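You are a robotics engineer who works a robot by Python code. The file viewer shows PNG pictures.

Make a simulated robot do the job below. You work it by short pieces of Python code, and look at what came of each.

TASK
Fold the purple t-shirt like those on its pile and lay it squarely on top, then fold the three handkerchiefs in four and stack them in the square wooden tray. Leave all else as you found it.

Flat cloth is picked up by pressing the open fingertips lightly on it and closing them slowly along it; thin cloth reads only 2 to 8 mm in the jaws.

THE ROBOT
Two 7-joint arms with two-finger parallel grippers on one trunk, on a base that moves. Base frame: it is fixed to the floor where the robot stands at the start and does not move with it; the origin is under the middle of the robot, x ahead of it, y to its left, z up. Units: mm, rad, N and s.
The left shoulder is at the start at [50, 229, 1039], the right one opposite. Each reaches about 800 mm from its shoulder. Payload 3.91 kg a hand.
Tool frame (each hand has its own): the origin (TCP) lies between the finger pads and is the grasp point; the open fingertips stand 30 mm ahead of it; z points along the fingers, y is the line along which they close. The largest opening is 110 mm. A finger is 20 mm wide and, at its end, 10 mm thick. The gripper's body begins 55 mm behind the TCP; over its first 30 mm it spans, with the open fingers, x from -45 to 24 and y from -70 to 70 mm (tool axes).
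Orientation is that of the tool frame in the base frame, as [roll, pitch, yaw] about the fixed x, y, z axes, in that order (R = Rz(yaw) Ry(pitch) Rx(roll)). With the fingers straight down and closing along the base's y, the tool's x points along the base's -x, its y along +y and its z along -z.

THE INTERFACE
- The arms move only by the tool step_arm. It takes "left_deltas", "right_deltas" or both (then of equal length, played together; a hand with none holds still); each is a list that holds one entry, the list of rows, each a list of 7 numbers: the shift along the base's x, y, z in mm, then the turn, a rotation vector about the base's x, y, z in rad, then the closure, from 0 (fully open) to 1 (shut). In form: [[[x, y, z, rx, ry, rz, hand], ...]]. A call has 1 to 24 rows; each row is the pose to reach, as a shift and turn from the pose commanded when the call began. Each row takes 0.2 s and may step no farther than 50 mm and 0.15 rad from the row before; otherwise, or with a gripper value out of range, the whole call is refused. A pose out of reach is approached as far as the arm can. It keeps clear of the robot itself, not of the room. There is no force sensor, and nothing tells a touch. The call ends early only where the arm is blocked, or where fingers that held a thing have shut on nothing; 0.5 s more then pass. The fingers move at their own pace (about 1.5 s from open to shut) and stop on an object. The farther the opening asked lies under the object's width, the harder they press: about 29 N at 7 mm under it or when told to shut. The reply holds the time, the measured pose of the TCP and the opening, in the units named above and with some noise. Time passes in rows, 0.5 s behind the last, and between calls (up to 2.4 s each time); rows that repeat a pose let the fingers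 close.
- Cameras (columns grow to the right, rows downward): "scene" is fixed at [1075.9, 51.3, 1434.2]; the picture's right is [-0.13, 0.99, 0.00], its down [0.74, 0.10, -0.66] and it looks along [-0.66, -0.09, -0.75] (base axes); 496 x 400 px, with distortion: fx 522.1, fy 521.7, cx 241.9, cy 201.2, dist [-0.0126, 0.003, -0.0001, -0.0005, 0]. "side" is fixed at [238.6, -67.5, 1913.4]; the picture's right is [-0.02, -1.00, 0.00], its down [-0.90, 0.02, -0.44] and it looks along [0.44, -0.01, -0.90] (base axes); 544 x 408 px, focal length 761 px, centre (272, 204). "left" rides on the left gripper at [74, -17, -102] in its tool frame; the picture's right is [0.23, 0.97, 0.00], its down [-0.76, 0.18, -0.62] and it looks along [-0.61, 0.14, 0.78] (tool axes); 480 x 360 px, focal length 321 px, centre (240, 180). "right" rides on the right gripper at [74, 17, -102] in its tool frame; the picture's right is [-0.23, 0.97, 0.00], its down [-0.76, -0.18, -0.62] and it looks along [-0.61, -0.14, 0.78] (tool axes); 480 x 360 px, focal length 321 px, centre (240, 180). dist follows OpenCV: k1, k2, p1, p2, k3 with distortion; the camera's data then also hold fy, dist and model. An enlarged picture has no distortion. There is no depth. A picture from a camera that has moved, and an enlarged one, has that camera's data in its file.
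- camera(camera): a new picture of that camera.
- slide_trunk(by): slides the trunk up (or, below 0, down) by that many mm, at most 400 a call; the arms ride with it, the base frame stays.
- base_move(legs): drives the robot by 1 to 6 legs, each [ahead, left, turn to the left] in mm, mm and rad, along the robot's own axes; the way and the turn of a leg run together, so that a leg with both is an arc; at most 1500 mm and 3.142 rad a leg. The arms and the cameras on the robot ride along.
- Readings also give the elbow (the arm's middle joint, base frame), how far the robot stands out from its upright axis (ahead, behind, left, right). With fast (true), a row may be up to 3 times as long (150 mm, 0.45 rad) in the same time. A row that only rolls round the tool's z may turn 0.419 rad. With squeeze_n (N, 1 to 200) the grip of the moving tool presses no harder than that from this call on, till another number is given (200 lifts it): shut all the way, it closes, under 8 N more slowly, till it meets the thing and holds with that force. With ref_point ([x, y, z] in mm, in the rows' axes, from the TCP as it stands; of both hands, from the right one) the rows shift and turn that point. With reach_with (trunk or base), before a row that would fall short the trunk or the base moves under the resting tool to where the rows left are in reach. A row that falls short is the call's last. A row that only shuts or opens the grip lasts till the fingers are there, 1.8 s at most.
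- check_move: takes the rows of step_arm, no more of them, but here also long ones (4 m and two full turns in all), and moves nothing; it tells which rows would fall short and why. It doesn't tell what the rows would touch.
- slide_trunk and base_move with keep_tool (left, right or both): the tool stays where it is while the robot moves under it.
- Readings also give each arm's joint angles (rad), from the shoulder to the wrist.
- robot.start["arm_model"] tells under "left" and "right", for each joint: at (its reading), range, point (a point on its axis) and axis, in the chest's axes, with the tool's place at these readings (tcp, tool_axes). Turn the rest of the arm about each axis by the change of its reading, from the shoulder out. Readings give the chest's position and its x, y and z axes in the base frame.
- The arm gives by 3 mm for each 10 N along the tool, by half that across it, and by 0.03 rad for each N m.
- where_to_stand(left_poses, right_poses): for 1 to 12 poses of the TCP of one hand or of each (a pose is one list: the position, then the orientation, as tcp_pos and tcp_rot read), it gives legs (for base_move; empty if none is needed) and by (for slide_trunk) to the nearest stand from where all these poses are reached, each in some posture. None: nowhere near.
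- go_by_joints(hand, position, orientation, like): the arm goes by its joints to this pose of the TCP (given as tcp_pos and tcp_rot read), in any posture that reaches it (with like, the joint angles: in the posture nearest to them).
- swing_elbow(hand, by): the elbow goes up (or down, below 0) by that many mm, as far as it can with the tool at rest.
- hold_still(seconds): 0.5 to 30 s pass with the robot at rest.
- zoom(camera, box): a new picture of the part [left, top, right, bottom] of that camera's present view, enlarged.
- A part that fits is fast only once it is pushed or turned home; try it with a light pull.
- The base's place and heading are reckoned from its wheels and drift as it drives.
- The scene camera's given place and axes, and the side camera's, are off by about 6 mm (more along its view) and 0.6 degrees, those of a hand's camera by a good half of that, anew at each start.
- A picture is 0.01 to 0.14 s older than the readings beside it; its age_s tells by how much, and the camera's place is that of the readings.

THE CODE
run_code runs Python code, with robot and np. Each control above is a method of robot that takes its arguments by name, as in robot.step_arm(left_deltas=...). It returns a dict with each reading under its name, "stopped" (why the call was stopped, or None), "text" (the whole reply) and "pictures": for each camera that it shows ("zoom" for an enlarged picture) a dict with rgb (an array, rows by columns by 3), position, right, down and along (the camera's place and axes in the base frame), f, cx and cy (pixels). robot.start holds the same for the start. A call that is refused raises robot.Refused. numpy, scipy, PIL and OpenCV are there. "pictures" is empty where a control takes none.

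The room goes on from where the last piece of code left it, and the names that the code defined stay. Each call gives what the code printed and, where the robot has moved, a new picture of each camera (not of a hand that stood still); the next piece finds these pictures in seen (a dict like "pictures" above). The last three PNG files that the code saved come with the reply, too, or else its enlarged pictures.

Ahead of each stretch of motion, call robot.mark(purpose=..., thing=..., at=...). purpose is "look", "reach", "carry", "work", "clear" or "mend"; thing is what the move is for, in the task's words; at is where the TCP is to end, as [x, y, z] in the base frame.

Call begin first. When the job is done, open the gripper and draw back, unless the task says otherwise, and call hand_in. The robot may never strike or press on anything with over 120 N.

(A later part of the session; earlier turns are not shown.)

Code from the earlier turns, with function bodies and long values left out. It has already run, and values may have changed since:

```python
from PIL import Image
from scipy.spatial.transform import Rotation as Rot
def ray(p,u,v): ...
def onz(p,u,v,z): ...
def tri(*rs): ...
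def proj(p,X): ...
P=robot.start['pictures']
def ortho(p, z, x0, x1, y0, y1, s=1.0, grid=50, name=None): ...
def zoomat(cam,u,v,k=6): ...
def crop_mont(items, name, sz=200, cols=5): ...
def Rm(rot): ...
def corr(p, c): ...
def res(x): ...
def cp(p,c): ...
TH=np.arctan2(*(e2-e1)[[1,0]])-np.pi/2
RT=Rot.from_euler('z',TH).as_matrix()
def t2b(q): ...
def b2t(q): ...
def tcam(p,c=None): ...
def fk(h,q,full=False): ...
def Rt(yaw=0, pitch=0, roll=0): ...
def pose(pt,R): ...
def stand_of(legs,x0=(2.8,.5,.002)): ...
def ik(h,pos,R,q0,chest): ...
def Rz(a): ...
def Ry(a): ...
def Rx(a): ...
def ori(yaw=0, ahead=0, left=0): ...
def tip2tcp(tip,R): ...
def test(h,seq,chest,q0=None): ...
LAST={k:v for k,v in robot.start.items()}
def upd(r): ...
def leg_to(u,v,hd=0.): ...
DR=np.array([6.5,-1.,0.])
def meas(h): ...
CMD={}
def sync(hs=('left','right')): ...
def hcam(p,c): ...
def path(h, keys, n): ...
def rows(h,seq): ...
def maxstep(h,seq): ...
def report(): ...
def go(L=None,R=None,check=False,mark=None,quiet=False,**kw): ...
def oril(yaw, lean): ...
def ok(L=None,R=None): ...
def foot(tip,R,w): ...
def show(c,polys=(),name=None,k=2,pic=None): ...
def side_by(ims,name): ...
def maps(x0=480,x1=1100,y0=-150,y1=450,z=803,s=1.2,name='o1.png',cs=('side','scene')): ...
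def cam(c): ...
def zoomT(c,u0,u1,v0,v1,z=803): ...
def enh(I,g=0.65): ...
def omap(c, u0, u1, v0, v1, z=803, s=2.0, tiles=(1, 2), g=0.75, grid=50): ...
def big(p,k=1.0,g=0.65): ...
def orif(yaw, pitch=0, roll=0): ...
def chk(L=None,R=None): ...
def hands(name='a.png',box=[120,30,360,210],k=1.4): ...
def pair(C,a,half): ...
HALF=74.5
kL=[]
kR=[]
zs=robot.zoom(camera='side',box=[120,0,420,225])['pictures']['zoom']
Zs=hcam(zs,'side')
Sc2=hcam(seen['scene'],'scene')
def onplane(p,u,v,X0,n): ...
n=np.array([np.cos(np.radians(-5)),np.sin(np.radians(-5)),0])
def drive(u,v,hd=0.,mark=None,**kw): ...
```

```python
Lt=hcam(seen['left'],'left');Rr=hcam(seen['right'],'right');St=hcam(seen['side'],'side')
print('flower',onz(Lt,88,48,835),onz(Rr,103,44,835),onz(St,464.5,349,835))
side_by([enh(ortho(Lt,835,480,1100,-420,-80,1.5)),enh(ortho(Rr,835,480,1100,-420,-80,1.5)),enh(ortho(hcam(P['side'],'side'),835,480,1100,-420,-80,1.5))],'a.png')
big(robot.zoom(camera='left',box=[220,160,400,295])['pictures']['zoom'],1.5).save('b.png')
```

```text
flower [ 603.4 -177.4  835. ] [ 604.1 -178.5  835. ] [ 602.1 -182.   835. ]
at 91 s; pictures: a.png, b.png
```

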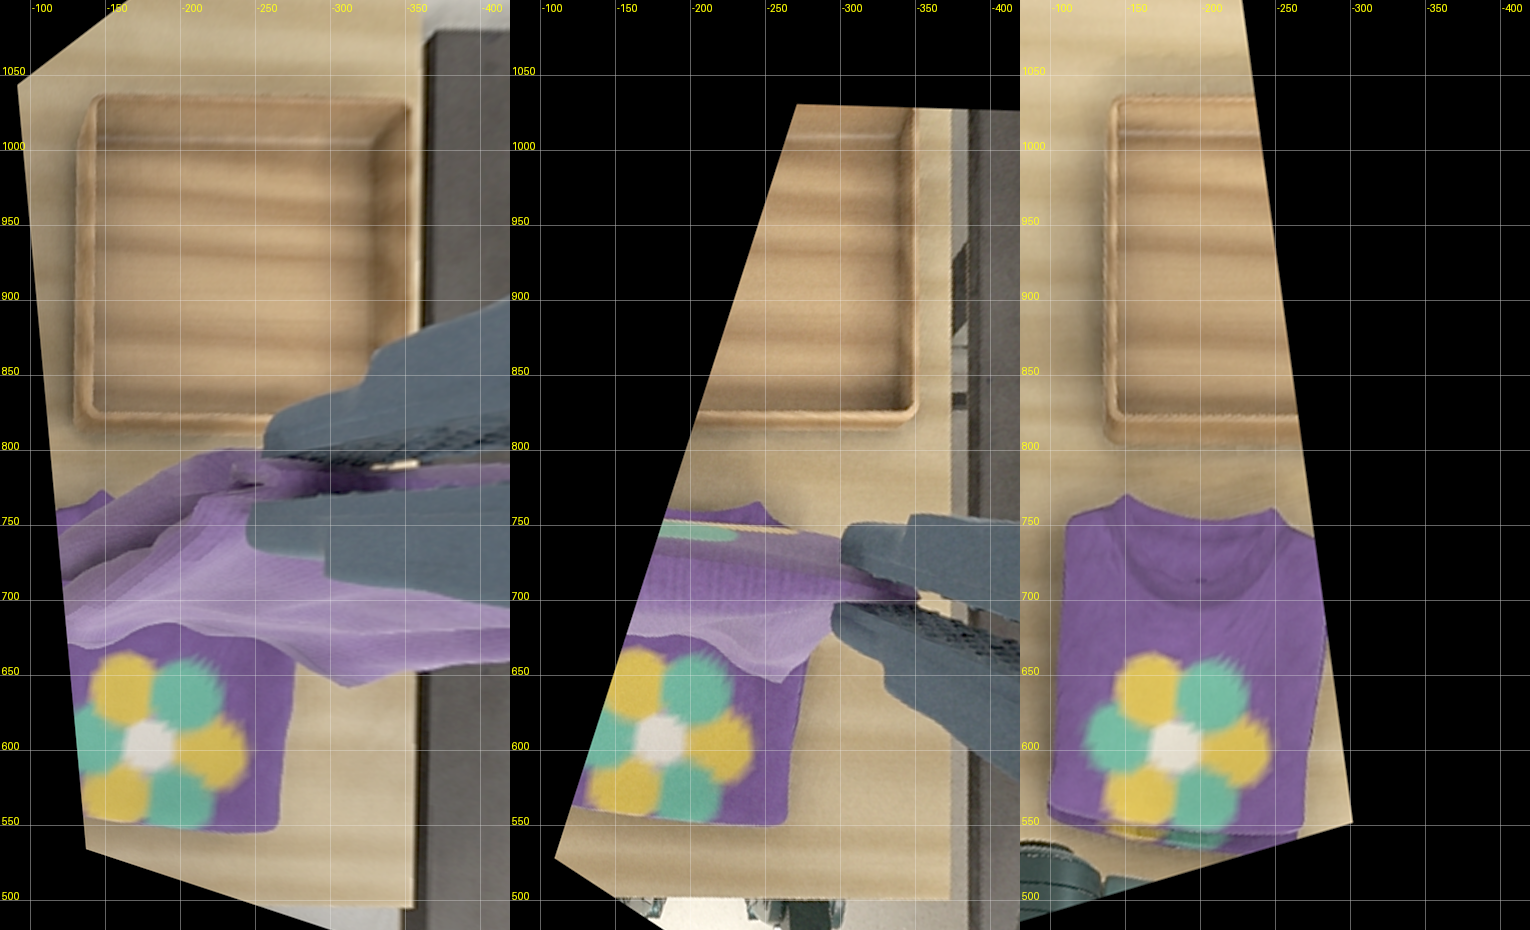

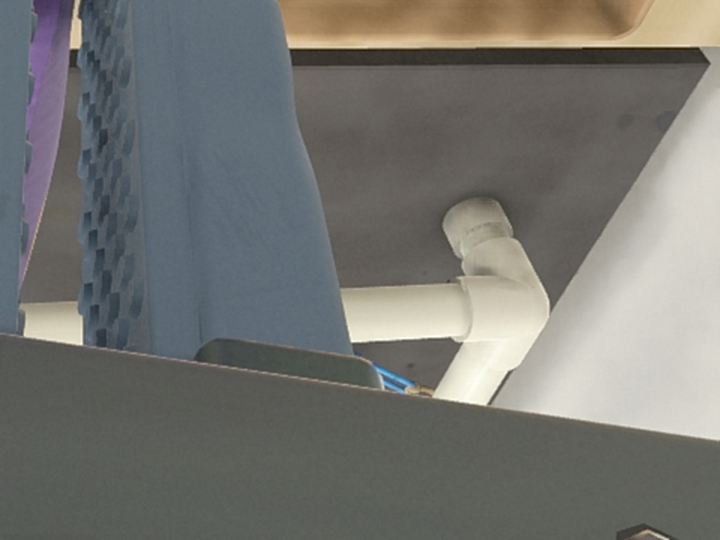

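```python
print('foot',tri(ray(Lt,339,217),ray(Rr,471,174)),onz(Lt,339,217,775))
Sc0=hcam(P['scene'],'scene')
for zz in(780,820,860,900,950): print(zz,onz(Lt,230,240,zz),onz(Lt,335,238,zz),onz(Sc0,0,27,zz),onz(Sc0,40,1,zz))
print('elbow',b2t(LAST['right_elbow'])+DR,LAST['stands out'])
big(robot.zoom(camera='scene',box=[0,0,280,200])['pictures']['zoom'],1.8).save('a.png')
big(cam('right'),1.8).save('b.png')
```

```text
foot (array([1036.8, -521.5,  800.5]), [0.1, 0.1]) [1058.9 -553.   775. ]
780 [ 812.6 -610.9  780. ] [1073.4 -626.5  780. ] [ 233.6 -603.2  780. ] [  95.9 -597.3  780. ]
820 [ 800.8 -555.4  820. ] [1036.7 -569.5  820. ] [ 281.2 -543.2  820. ] [ 151.9 -537.7  820. ]
860 [ 789.  -499.9  860. ] [1000.1 -512.5  860. ] [ 328.8 -483.3  860. ] [ 207.9 -478.1  860. ]
900 [ 777.2 -444.4  900. ] [ 963.5 -455.5  900. ] [ 376.3 -423.3  900. ] [ 263.9 -418.5  900. ]
950 [ 762.5 -375.   950. ] [ 917.7 -384.3  950. ] [ 435.8 -348.3  950. ] [ 333.9 -343.9  950. ]
elbow [ 500.4 -541.  1182.9] [580.0, 300.0, 390.0, 430.0]
at 91 s; pictures: a.png, b.png
```

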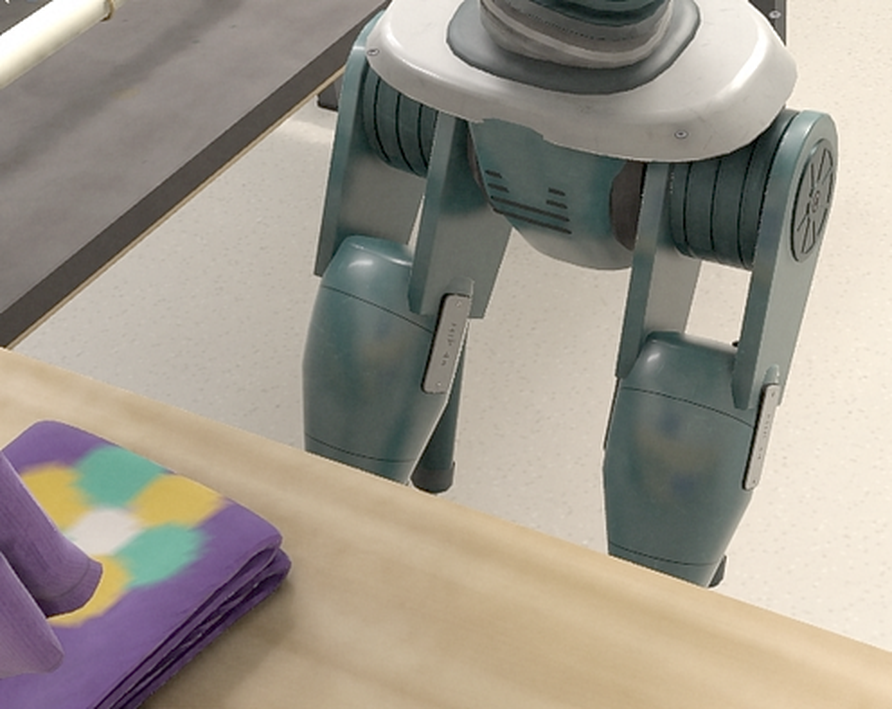

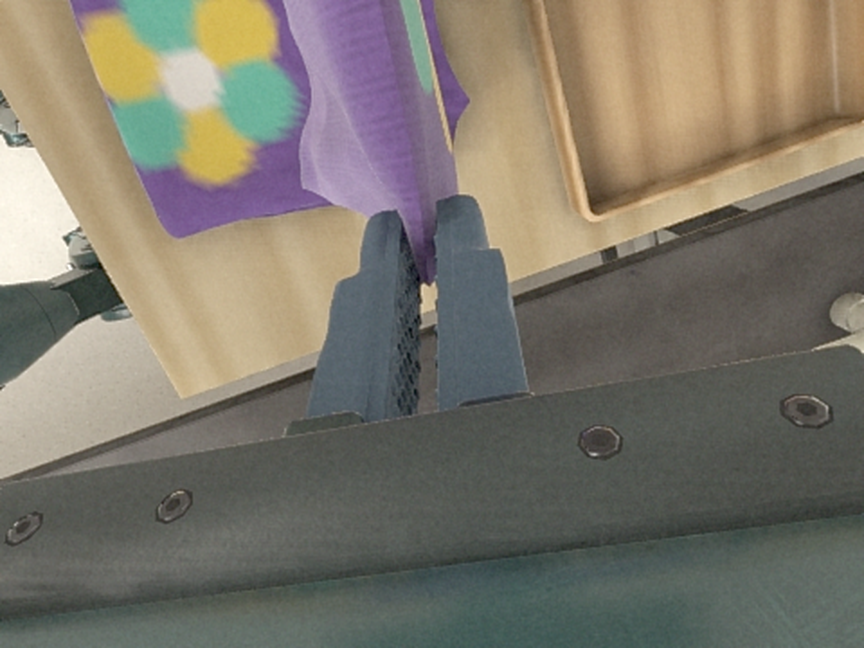

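```python
def setdrift(d):
    global DR
    d=np.array([d[0],d[1],0.]);DR=DR+d
    for h in CMD: CMD[h][0]=CMD[h][0]+d
setdrift([-1.6,-4.3])
cv=lambda u:-182-(u-549)*np.tan(np.radians(4.5))
kL=[];kR=[]
for n,u,z,ro in[(5,828,1066,22),(6,828,1061,22),(9,790,1028,24),(12,740,995,27),(15,680,948,30),(18,620,898,33),(21,578,868,35),(23,560,854,35)]:
    l,r_=pair([u,cv(u),z],85,HALF);kL.append((n,l,orif(-95,3,ro),None));kR.append((n,r_,orif(-95,-15 if n<10 else -10,ro),None))
if ok(kL,kR):
    r=go(kL,kR,mark=('carry','purple t-shirt'))
    omap('side',500,850,-330,-60,z=850,s=2.6,tiles=(1,1),grid=25).save('a.png');big(robot.zoom(camera='scene',box=[0,90,150,280])['pictures']['zoom'],1.8).save('b.png')
```

```text
None ["left joints allow a turn about the tool's z of: [4.014, -4.189]", "right joints allow a turn about the tool's z of: [3.142, -4.189]"]
left tip [ 566.6 -107.6  855.1] err [0.1 1.  1.1] rot err 0.2 w 7.5 q [1.794, 0.475, -2.204, 2.361, 0.679, -1.239, 0.496]
right tip [ 553.7 -255.5  854.5] err [0.2 1.6 0.5] rot err 0.4 w 7.0 q [1.293, 0.602, -1.749, 2.375, -2.599, 1.532, 0.288]
at 96 s; pictures: scene, right, left, side, a.png, b.png
```

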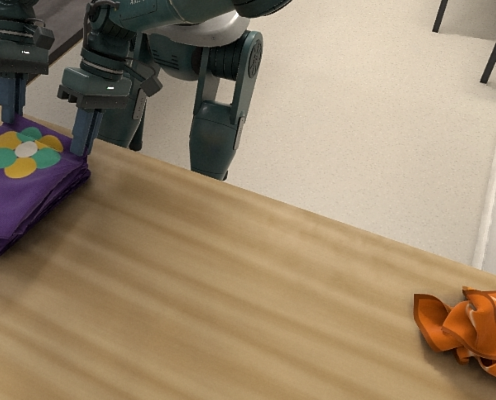

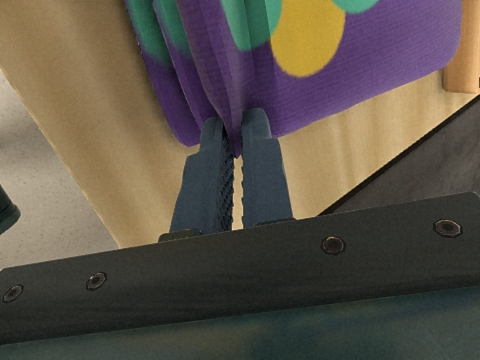

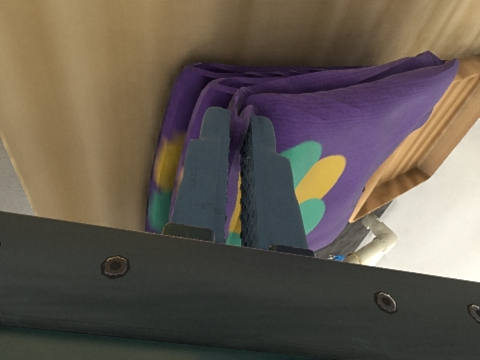

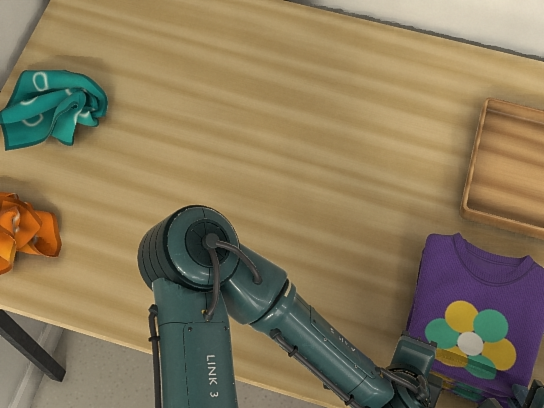

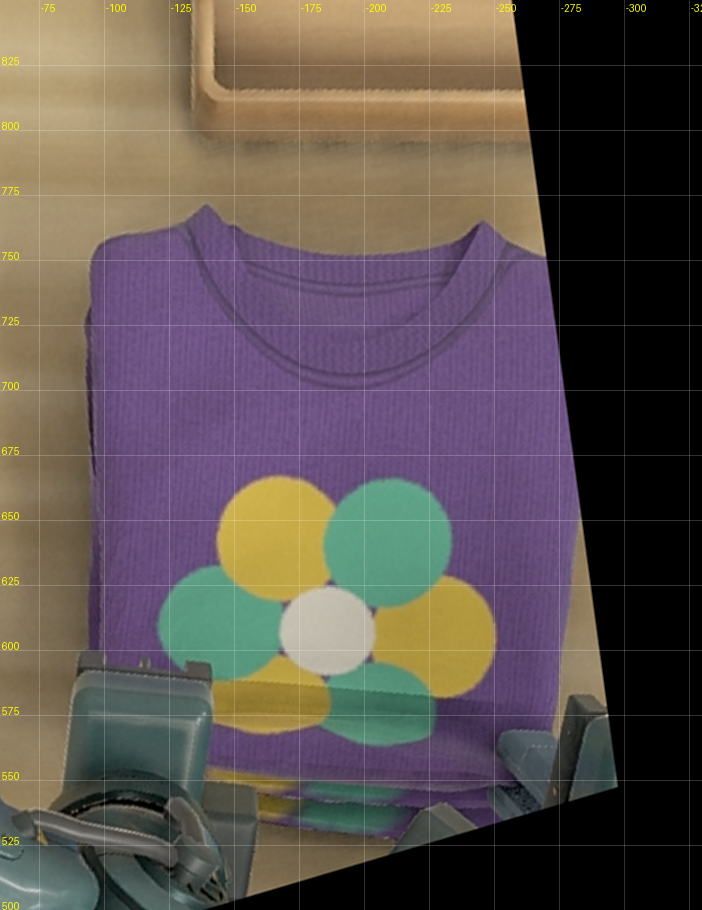

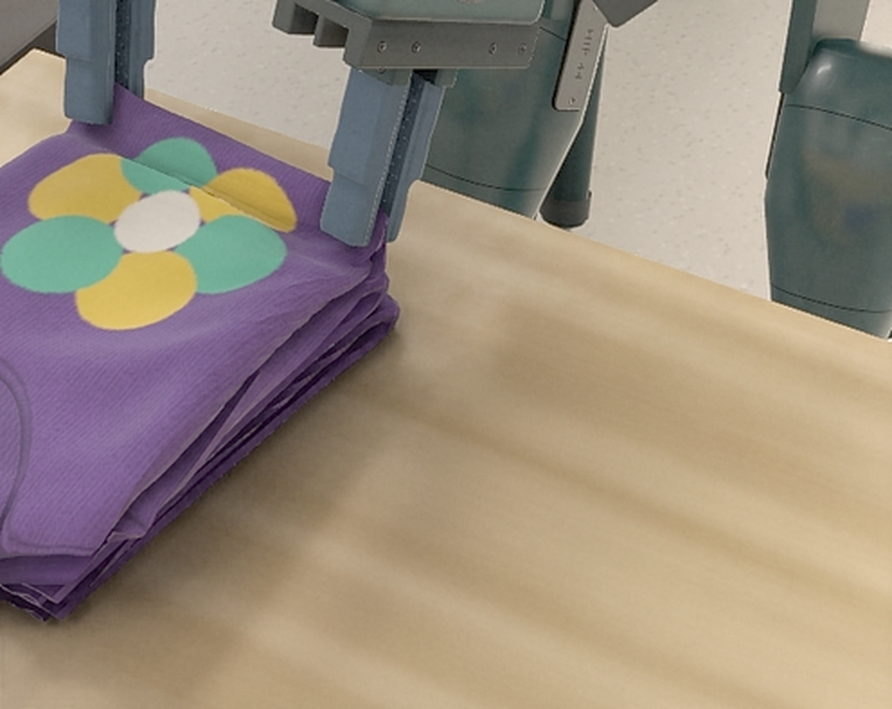

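```python
tL,tR=CMD['left'][0].copy(),CMD['right'][0].copy()
kL=[(2,tL+[0,0,-1],None,22),(3,tL+[-3,0,1],None,24),(6,tL+[-26,2,26],orif(-95,3,26),26),(10,tL+[-15,10,110],orif(-90,3,6),40)]
kR=[(2,tR+[0,0,-1],None,22),(3,tR+[-3,0,1],None,24),(6,tR+[-26,2,26],orif(-95,-10,26),26),(10,tR+[-10,-5,110],orif(-85,-8,6),40)]
if ok(kL,kR):
    r=go(kL,kR,mark=('clear','purple t-shirt'))
    omap('side',500,850,-330,-60,z=850,s=2.6,tiles=(1,1),grid=25).save('a.png');big(robot.zoom(camera='scene',box=[0,90,150,280])['pictures']['zoom'],1.8).save('b.png')
    side_by([big(cam('left'),1.5),big(cam('right'),1.5)],'c.png')
```

```text
None ["left joints allow a turn about the tool's z of: [2.793, -3.491]", "right joints allow a turn about the tool's z of: [3.142, -2.793]"]
left tip [551.3 -97.5 963.7] err [-0.2  1.1 -0.3] rot err 0.2 w 40.0 q [2.075, 0.599, -1.948, 2.133, 1.784, -1.227, -0.113]
right tip [ 543.9 -260.7  964.3] err [0.4 1.3 0.3] rot err 0.4 w 40.3 q [1.527, 0.634, -1.363, 2.138, -1.585, 1.588, -0.175]
at 104 s; pictures: scene, right, left, side, a.png, b.png, c.png
```

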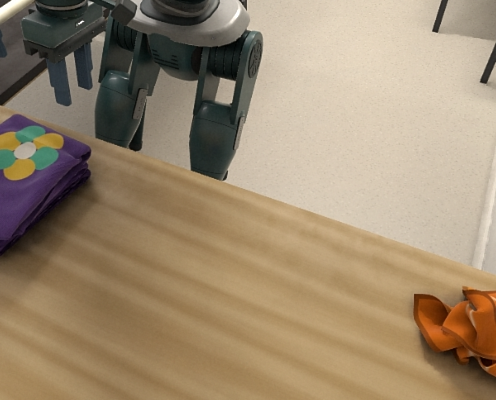

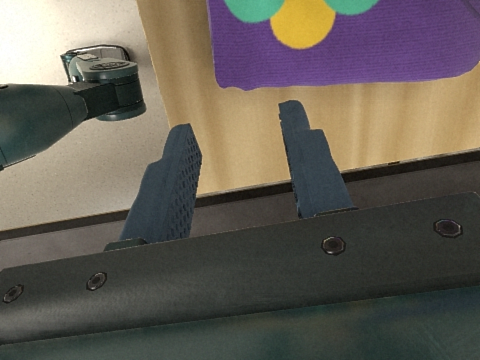

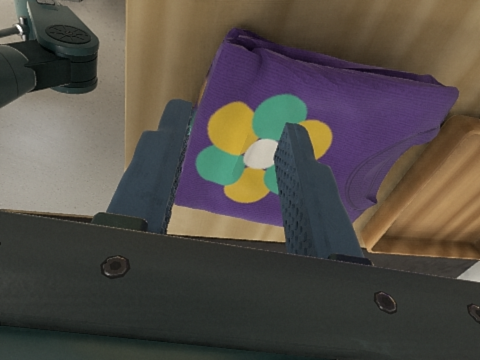

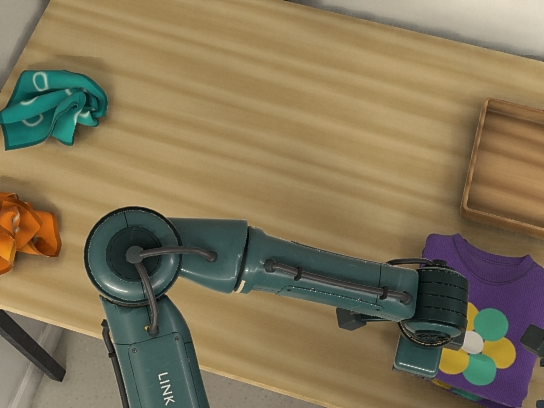

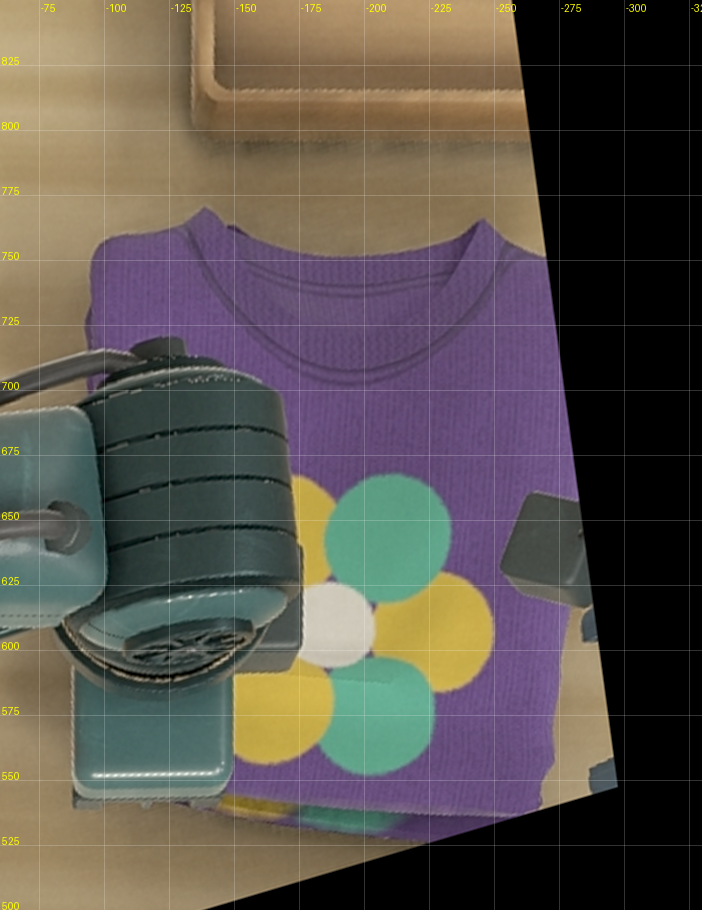

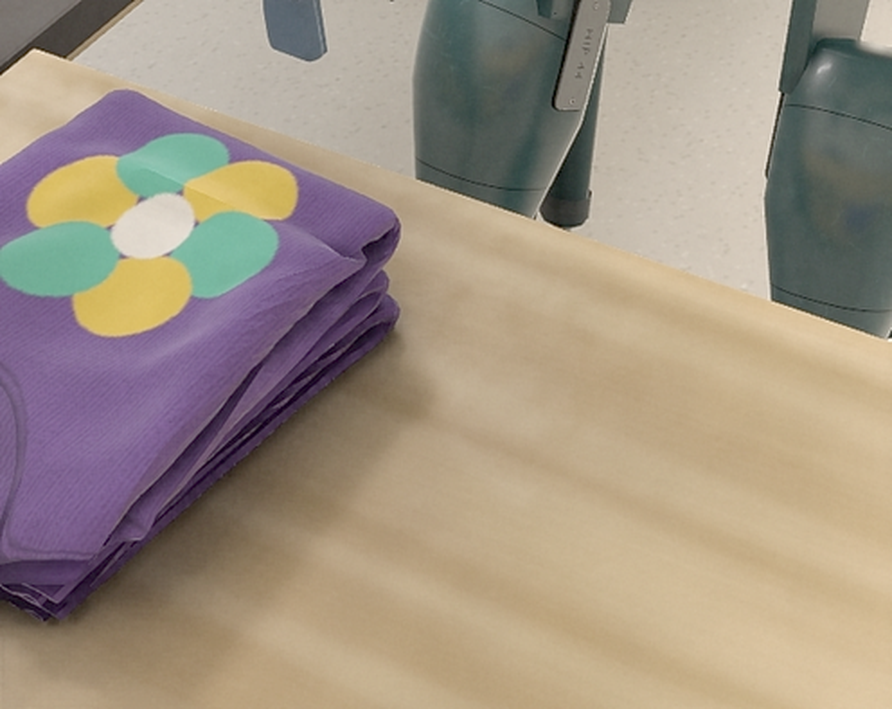

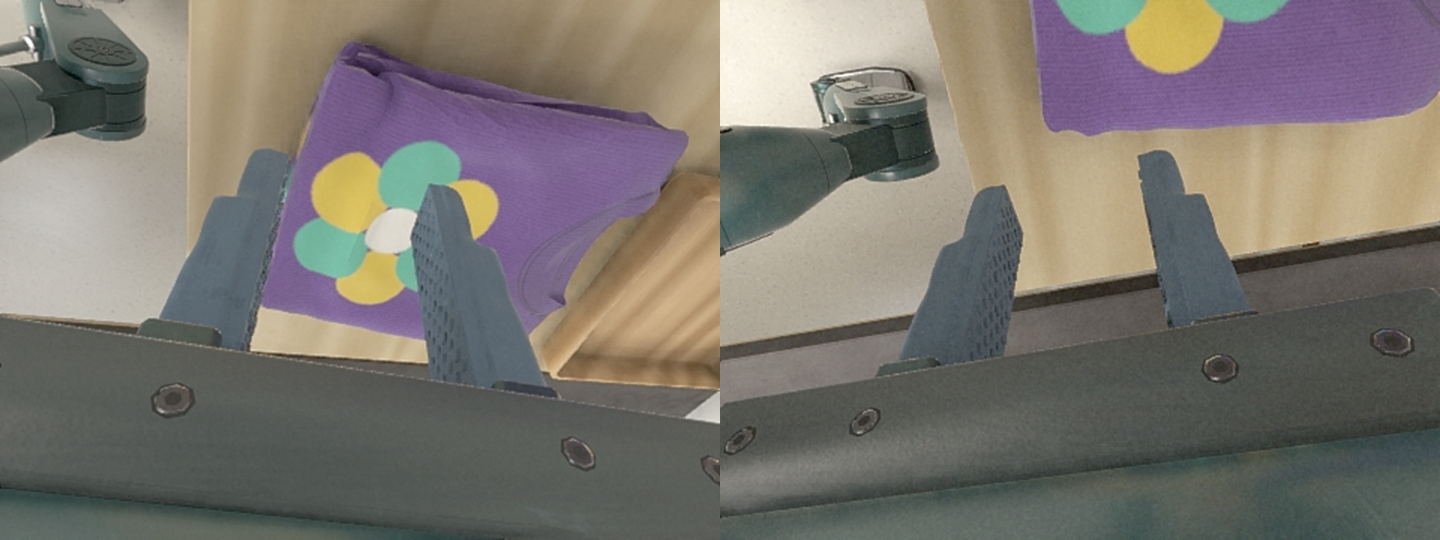

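```python
Sc0=hcam(P['scene'],'scene');S0=hcam(P['side'],'side');L0=tcam(P['left'],'left')
for zz in(0,100):
    print(zz,'scene',onz(Sc0,478,262,zz),onz(Sc0,495,170,zz),'left',onz(L0,383,2,zz),onz(L0,305,92,zz),'side',onz(S0,15,400,zz),onz(S0,55,335,zz))
print('legs',onz(Sc0,436,31,0),onz(Sc0,484,82,0),onz(S0,62,380,0),onz(L0,320,42,0),'corner',onz(L0,479,200,800))
za=robot.zoom(camera='side',box=[0,250,200,408])['pictures']['zoom'];zb=robot.zoom(camera='scene',box=[340,0,496,290])['pictures']['zoom']
side_by([big(za,1.4,.9),big(zb,1.4,1.2)],'a.png')
Image.fromarray(P['left']['rgb']).resize((960,720),Image.LANCZOS).save('b.png')
za=robot.zoom(camera='side',box=[0,185,100,280])['pictures']['zoom'];zb=robot.zoom(camera='side',box=[0,0,160,160])['pictures']['zoom']
side_by([big(za,1.4,.9),big(zb,1.4,.9)],'c.png')
```

```text
0 scene [-216.2  683.     0. ] [-688.2  680.8    0. ] left [331.4 711.1   0. ] [682.1 681.    0. ] side [434.5 709.7  -0. ] [614.  681.3   0. ]
100 scene [-130.7  661.6  100. ] [-569.7  659.5  100. ] left [336.8 668.2 100. ] [655.8 640.9 100. ] side [424.9 672.7 100. ] [594.9 645.7 100. ]
legs [-1606.7   279.1     0. ] [-1258.8   564.      0. ] [512.9 618.5   0. ] [519.5 618.5   0. ] corner [476.2 641.7 800. ]
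at 104 s; pictures: a.png, b.png, c.png
```

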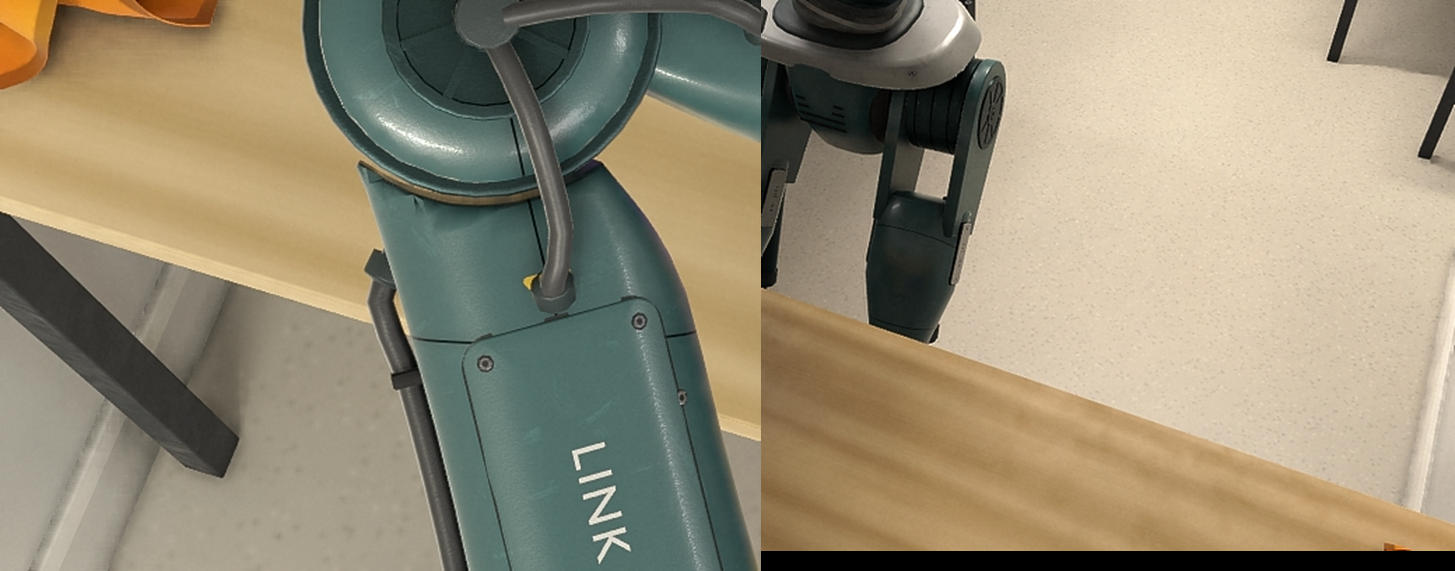

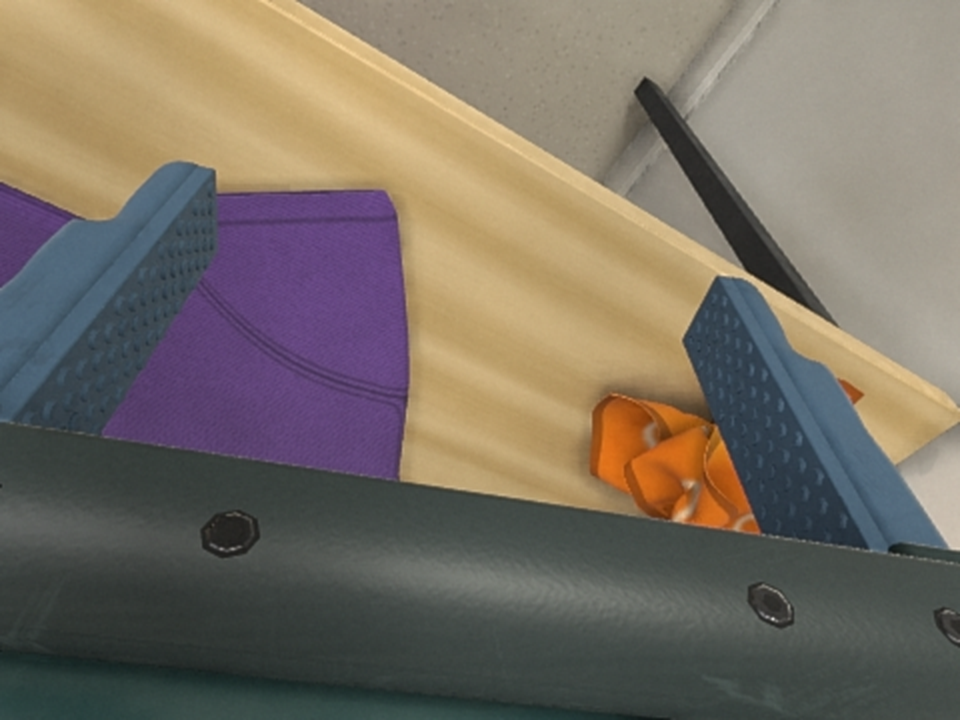

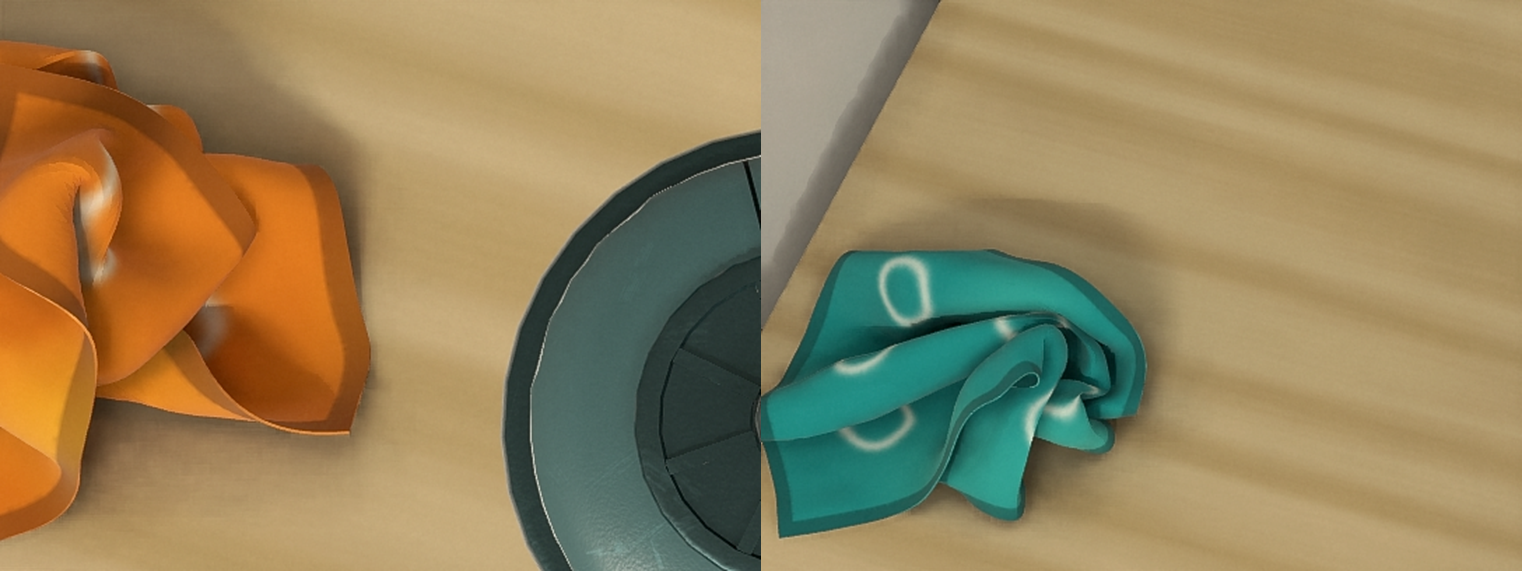

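```python
print(onz(tcam(P['right'],'right'),138,2,0))
r=drive(320,-103,0,mark=('reach','orange handkerchief'))
kL=[(7,[690,170,975],orif(-45,0,0),40),(16,[600,415,990],orif(35,0,0),40)]
if ok(kL):
    r=go(kL,None,mark=('reach','orange handkerchief'));print(b2t(LAST['left_elbow'])+DR,LAST['stands out'])
    big(cam('left'),2,.8).save('a.png')
```

```text
[ 532.9 -359.7    0. ]
leg [147.697, 84.37, 0.016]
stand [ 321.7 -105.8    0. ] -0.26 None
left tip [695.6 -14.6 963.5] err [0. 0. 0.] rot err 0.0 w 40.0 q [2.075, 0.599, -1.948, 2.135, 1.784, -1.227, -0.113]
right tip [ 690.1 -177.8  964.5] err [0.  0.  0.3] rot err 0.0 w 40.3 q [1.527, 0.634, -1.363, 2.138, -1.585, 1.588, -0.175]
NOT OK {'left': (np.float64(31.5), 0.155)} every row is in reach
at 106 s; pictures: scene, right, left, side
```

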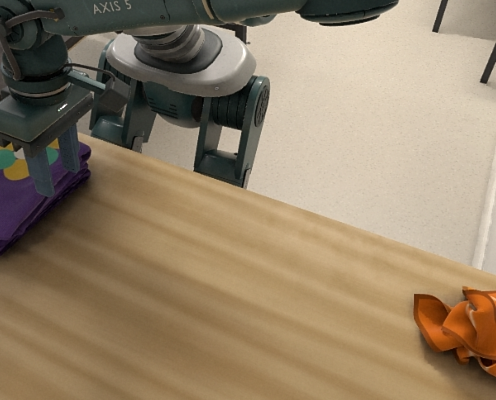

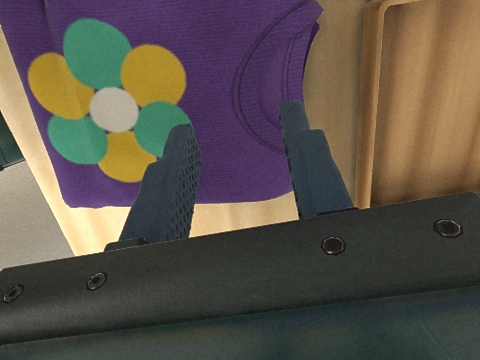

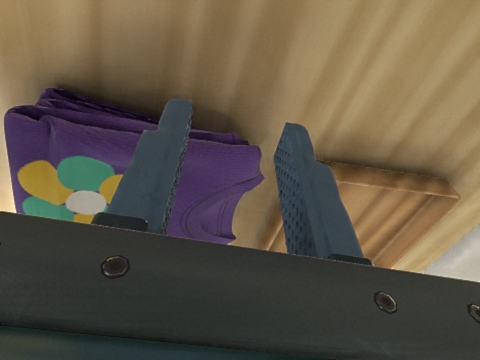

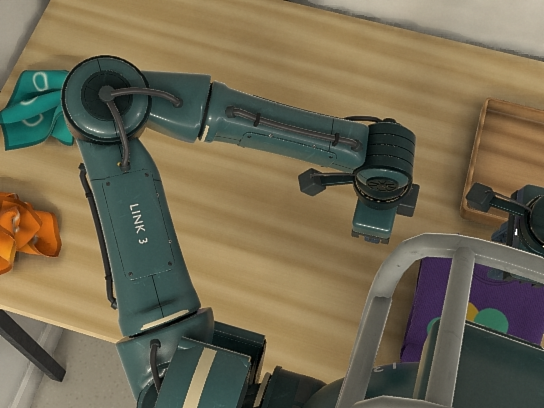

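```python
Lt=hcam(seen['left'],'left');Rr=hcam(seen['right'],'right')
side_by([enh(ortho(Lt,835,750,1100,-400,-80,1.5)),enh(ortho(Rr,835,750,1100,-400,-80,1.5)),enh(ortho(hcam(P['side'],'side'),835,750,1100,-400,-80,1.5))],'b.png')
kL=[(7,[680,180,975],orif(-38,0,0),40),(17,[565,440,985],orif(38,0,0),40)]
if ok(kL):
    r=go(kL,None,mark=('reach','orange handkerchief'));print(b2t(LAST['left_elbow'])+DR,LAST['stands out'])
    big(cam('left'),2,.8).save('a.png')
```

```text
None ["left joints allow a turn about the tool's z of: [3.665, -2.269]"]
left tip [564.7 441.  985.3] err [-0.3  1.   0.3] rot err 0.4 w 40.0 q [1.955, 1.946, -1.597, 1.932, 1.56, -1.93, 0.658]
right tip [ 690.5 -177.7  964.6] err [0.4 0.1 0.4] rot err 0.0 w 40.3 q [1.525, 0.634, -1.363, 2.138, -1.587, 1.588, -0.175]
[ 284.1  418.7 1100.1] [420.0, 300.0, 610.0, 460.0]
at 110 s; pictures: scene, left, side, b.png, a.png
```

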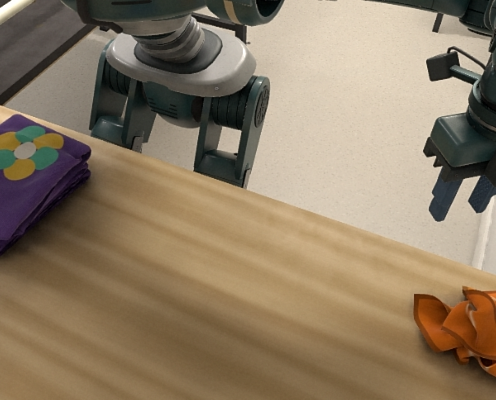

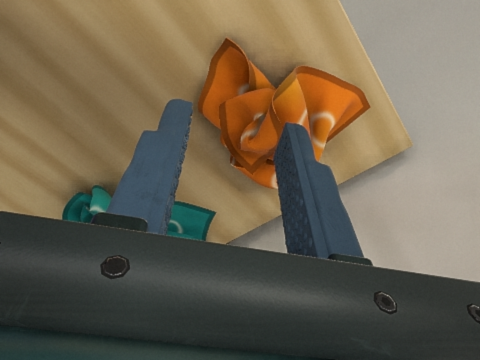

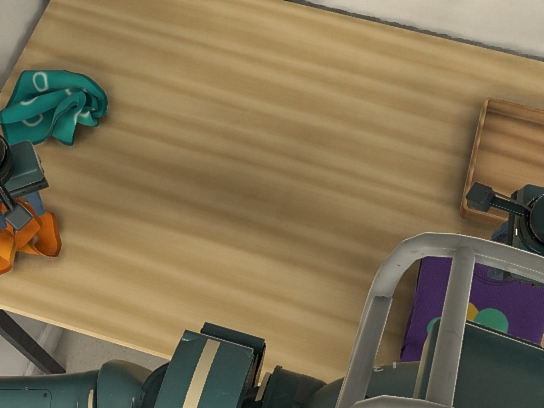

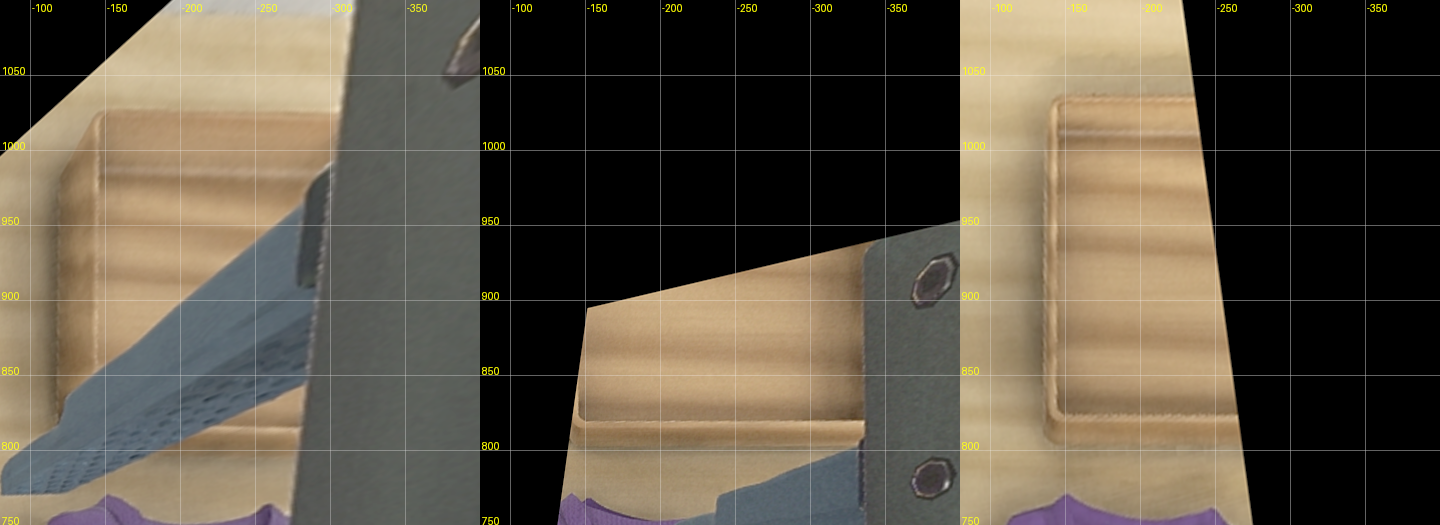

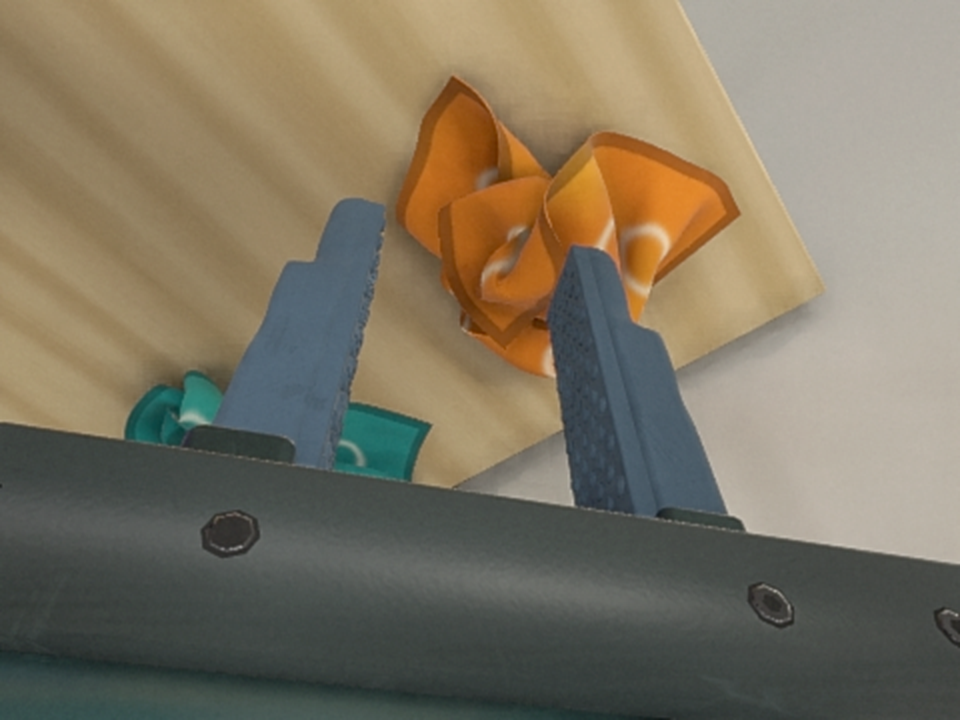

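```python
setdrift([7,1.5])
Lt=hcam(seen['left'],'left')
print('A from hand',onz(Lt,227.3,37.5,816),'corner of table',onz(Lt,411,145.5,800),'teal',onz(Lt,215.5,212,802),onz(hcam(P['side'],'side'),5,150,802))
zl=robot.zoom(camera='left',box=[180,20,390,200])['pictures']['zoom'];zs=robot.zoom(camera='scene',box=[400,275,496,385])['pictures']['zoom']
big(zl,2,.9).save('a.png');big(zs,1.6,.8).save('b.png')
enh(ortho(hcam(zl,'left'),812,470,720,400,680,3.2,grid=25),.9).save('c.png')
```

```text
A from hand [581.2 440.  816. ] corner of table [495.1 663.9 800. ] teal [738.6 601.9 802. ] [727.3 601.4 802. ]
at 110 s; pictures: a.png, b.png, c.png
```

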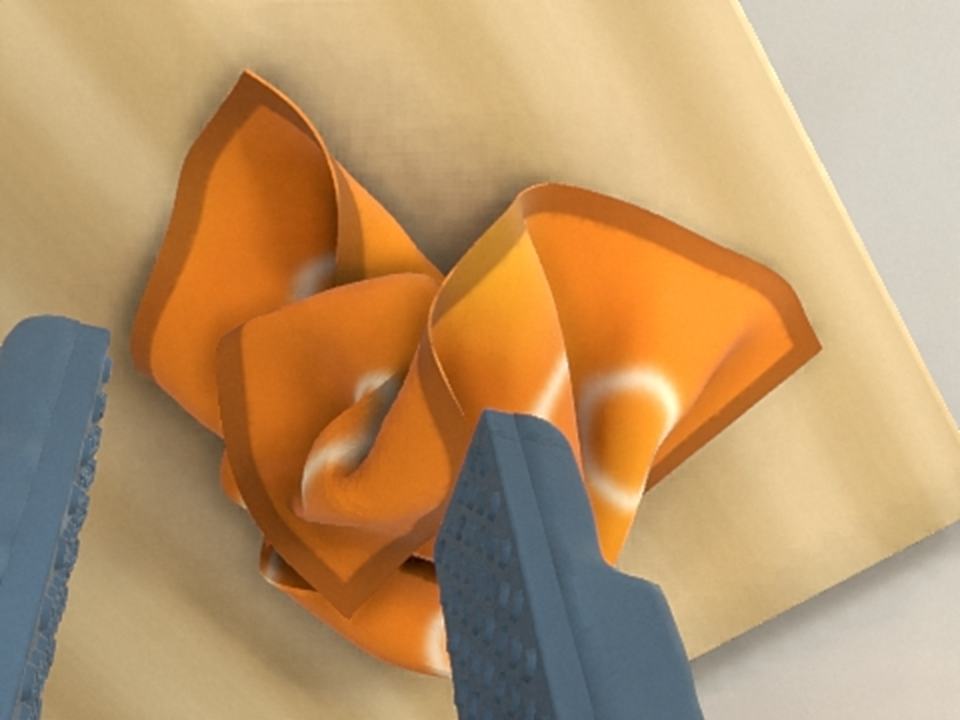

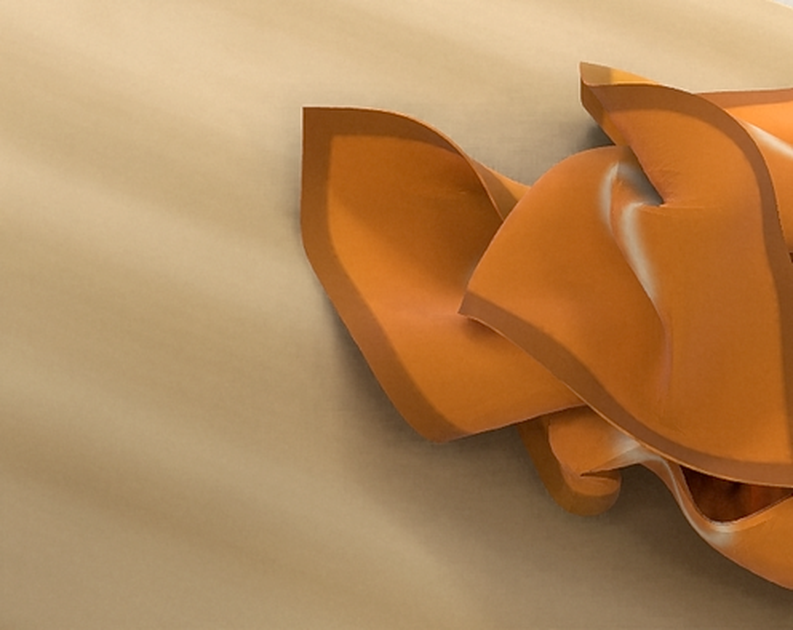

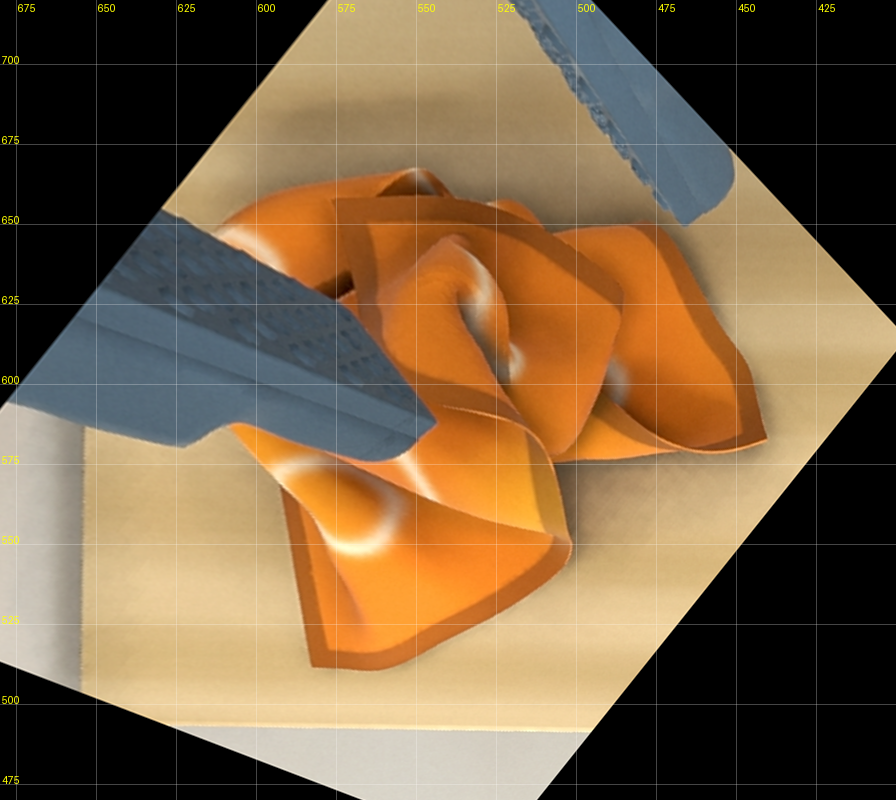

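```python
RTr=RT.copy()   # true table axes -> reported base axes
def r2t(p): return np.asarray(p,float)@RTr+DR
def t2r(p): return (np.asarray(p,float)-DR)@RTr.T
def meas(h):
    R=RTr.T@Rm(LAST[h+'_tcp_rot']);return r2t(LAST[h+'_tcp_pos'])+30*R[:,2],R
def hcam(p,c):
    if c in('side','scene'): return tcam(p,c)
    q=cp(p,c);q['position']=r2t(q['position'])
    for k in('right','down','along'): q[k]=np.asarray(q[k])@RTr
    return q
def rows(h,seq):
    t0,R0,w0=CMD[h];p0=tip2tcp(t0,R0)
    return [[*map(float,RTr@(tip2tcp(t,R)-p0)),*map(float,RTr@Rot.from_matrix(R@R0.T).as_rotvec()),float(np.clip(1-w/110,0,1))] for t,R,w in seq]
def setdrift(d,ang=0,about=(0,0)):
    global DR,RTr
    A=Rz(ang);c=np.array([about[0],about[1],0.]);d=np.array([d[0],d[1],0.])
    RTr=RTr@A.T;DR=A@(DR-c)+c+d
    for h in CMD: CMD[h][0]=A@(CMD[h][0]-c)+c+d;CMD[h][1]=A@CMD[h][1]
def go(L=None,R=None,mark=None,quiet=False,**kw):
    ks={h:k for h,k in(('left',L),('right',R)) if k};n=max(k[-1][0] for k in ks.values())
    seq={h:path(h,k,n) for h,k in ks.items()}
    if mark:
        h=mark[2] if len(mark)>2 else list(seq)[0];robot.mark(purpose=mark[0],thing=mark[1],at=t2r(tip2tcp(*seq[h][-1][:2])).tolist())
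    for i in range(0,n,24):
        r=upd(robot.step_arm(**{h+'_deltas':[rows(h,s[i:i+24])] for h,s in seq.items()},**kw))
        for h,s in seq.items(): CMD[h]=list(s[i:i+24][-1])
        extra=[l for l in r['text'].split('\n') if not l.startswith(('time_s','left_','right_','trunk travel','robot x','stands out','chest','left joints','right joints'))]
        if r['stopped'] or extra: print('STOP' if r['stopped'] else '',r['stopped'],extra)
        if r['stopped']: break
    if not quiet: report();print('elbows',r2t(LAST['left_elbow']),r2t(LAST['right_elbow']))
    return r
def fit2(src,dst):
    src=np.array(src,float)[:,:2];dst=np.array(dst,float)[:,:2];a=src-src.mean(0);b=dst-dst.mean(0)
    ang=np.degrees(np.arctan2((a[:,0]*b[:,1]-a[:,1]*b[:,0]).sum(),(a*b).sum()))
    print('res',(a@Rz(ang)[:2,:2].T-b).round(1).tolist());return dst.mean(0)-src.mean(0),ang,src.mean(0)
f=fit2([[581.2,440],[495.1,663.9],[738.6,601.9],[822,-144.5],[826,-144.5],[1034,-144.5]],[[573.2,435.9],[479,659],[727.3,601.4],[824,-144],[824,-144],[1036,-144]]);print(f)
setdrift(*f);report()
Lt=hcam(zl,'left');Zs=hcam(zs,'scene')
for n,a,b in[('A',(246,69),(303,107)),('B',(243,323),(462,313)),('ringish',(140,365),(435,440)),('peak',(437,287),(585,88))]: print(n,tri(ray(Lt,a[0]/2,a[1]/2),ray(Zs,b[0]/1.6,b[1]/1.6)))
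print('D',onz(Lt,821/2,348/2,802),'C',onz(Lt,350/2,617/2,835))
print('chest',r2t(LAST['chest position']))
```

```text
res [[-1.4, -0.1], [3.0, -0.8], [-0.8, -1.1], [-1.6, -0.6], [2.4, -0.5], [-1.6, 3.0]]
(array([-5.6, -1.3]), np.float64(0.9602853210109998), array([749.5, 212.1]))
left tip [562.3 438.1 985.3] err [-0.3  1.   0.3] rot err 0.4 w 40.0 q [1.955, 1.946, -1.597, 1.932, 1.56, -1.93, 0.658]
right tip [ 698.4 -178.4  964.6] err [0.4 0.1 0.4] rot err 0.0 w 40.3 q [1.525, 0.634, -1.363, 2.138, -1.587, 1.588, -0.175]
A (array([572.4, 435.7, 815.1]), [0.3, 0.3])
B (array([610.6, 481. , 814.6]), [0.1, 0.1])
ringish (array([641.1, 479.3, 807.8]), [3.1, 3.1])
peak (array([562. , 490.4, 845.6]), [0.3, 0.3])
D [499.4 583.2 802. ] C [635.2 558.3 835. ]
chest [ 327.1 -113.1 1136.3]
at 110 s; pictures: none, as the robot has not moved
```

```python
g=np.array([585,451.5,800.]);Rg=orif(51,0,0)
kL=[(5,g+[-2,-2,55],Rg,31),(9,g+[0,0,-1.5],None,31)]
if ok(kL):
    r=go(kL,None,mark=('reach','orange handkerchief'))
    big(robot.zoom(camera='left',box=[120,30,360,210])['pictures']['zoom'],1.6,.9).save('a.png')
```

```text
left tip [585.1 452.  801.7] err [0.1 0.5 3.2] rot err 0.3 w 30.2 q [1.698, 1.85, -2.03, 1.791, 1.456, -1.251, 0.845]
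right tip [ 698.1 -178.9  964.7] err [ 0.1 -0.4  0.5] rot err 0.1 w 40.3 q [1.527, 0.634, -1.363, 2.138, -1.585, 1.588, -0.175]
elbows [ 303.   418.  1118.1] [ 643.8 -505.5 1128.2]
at 112 s; pictures: scene, left, side, a.png
```

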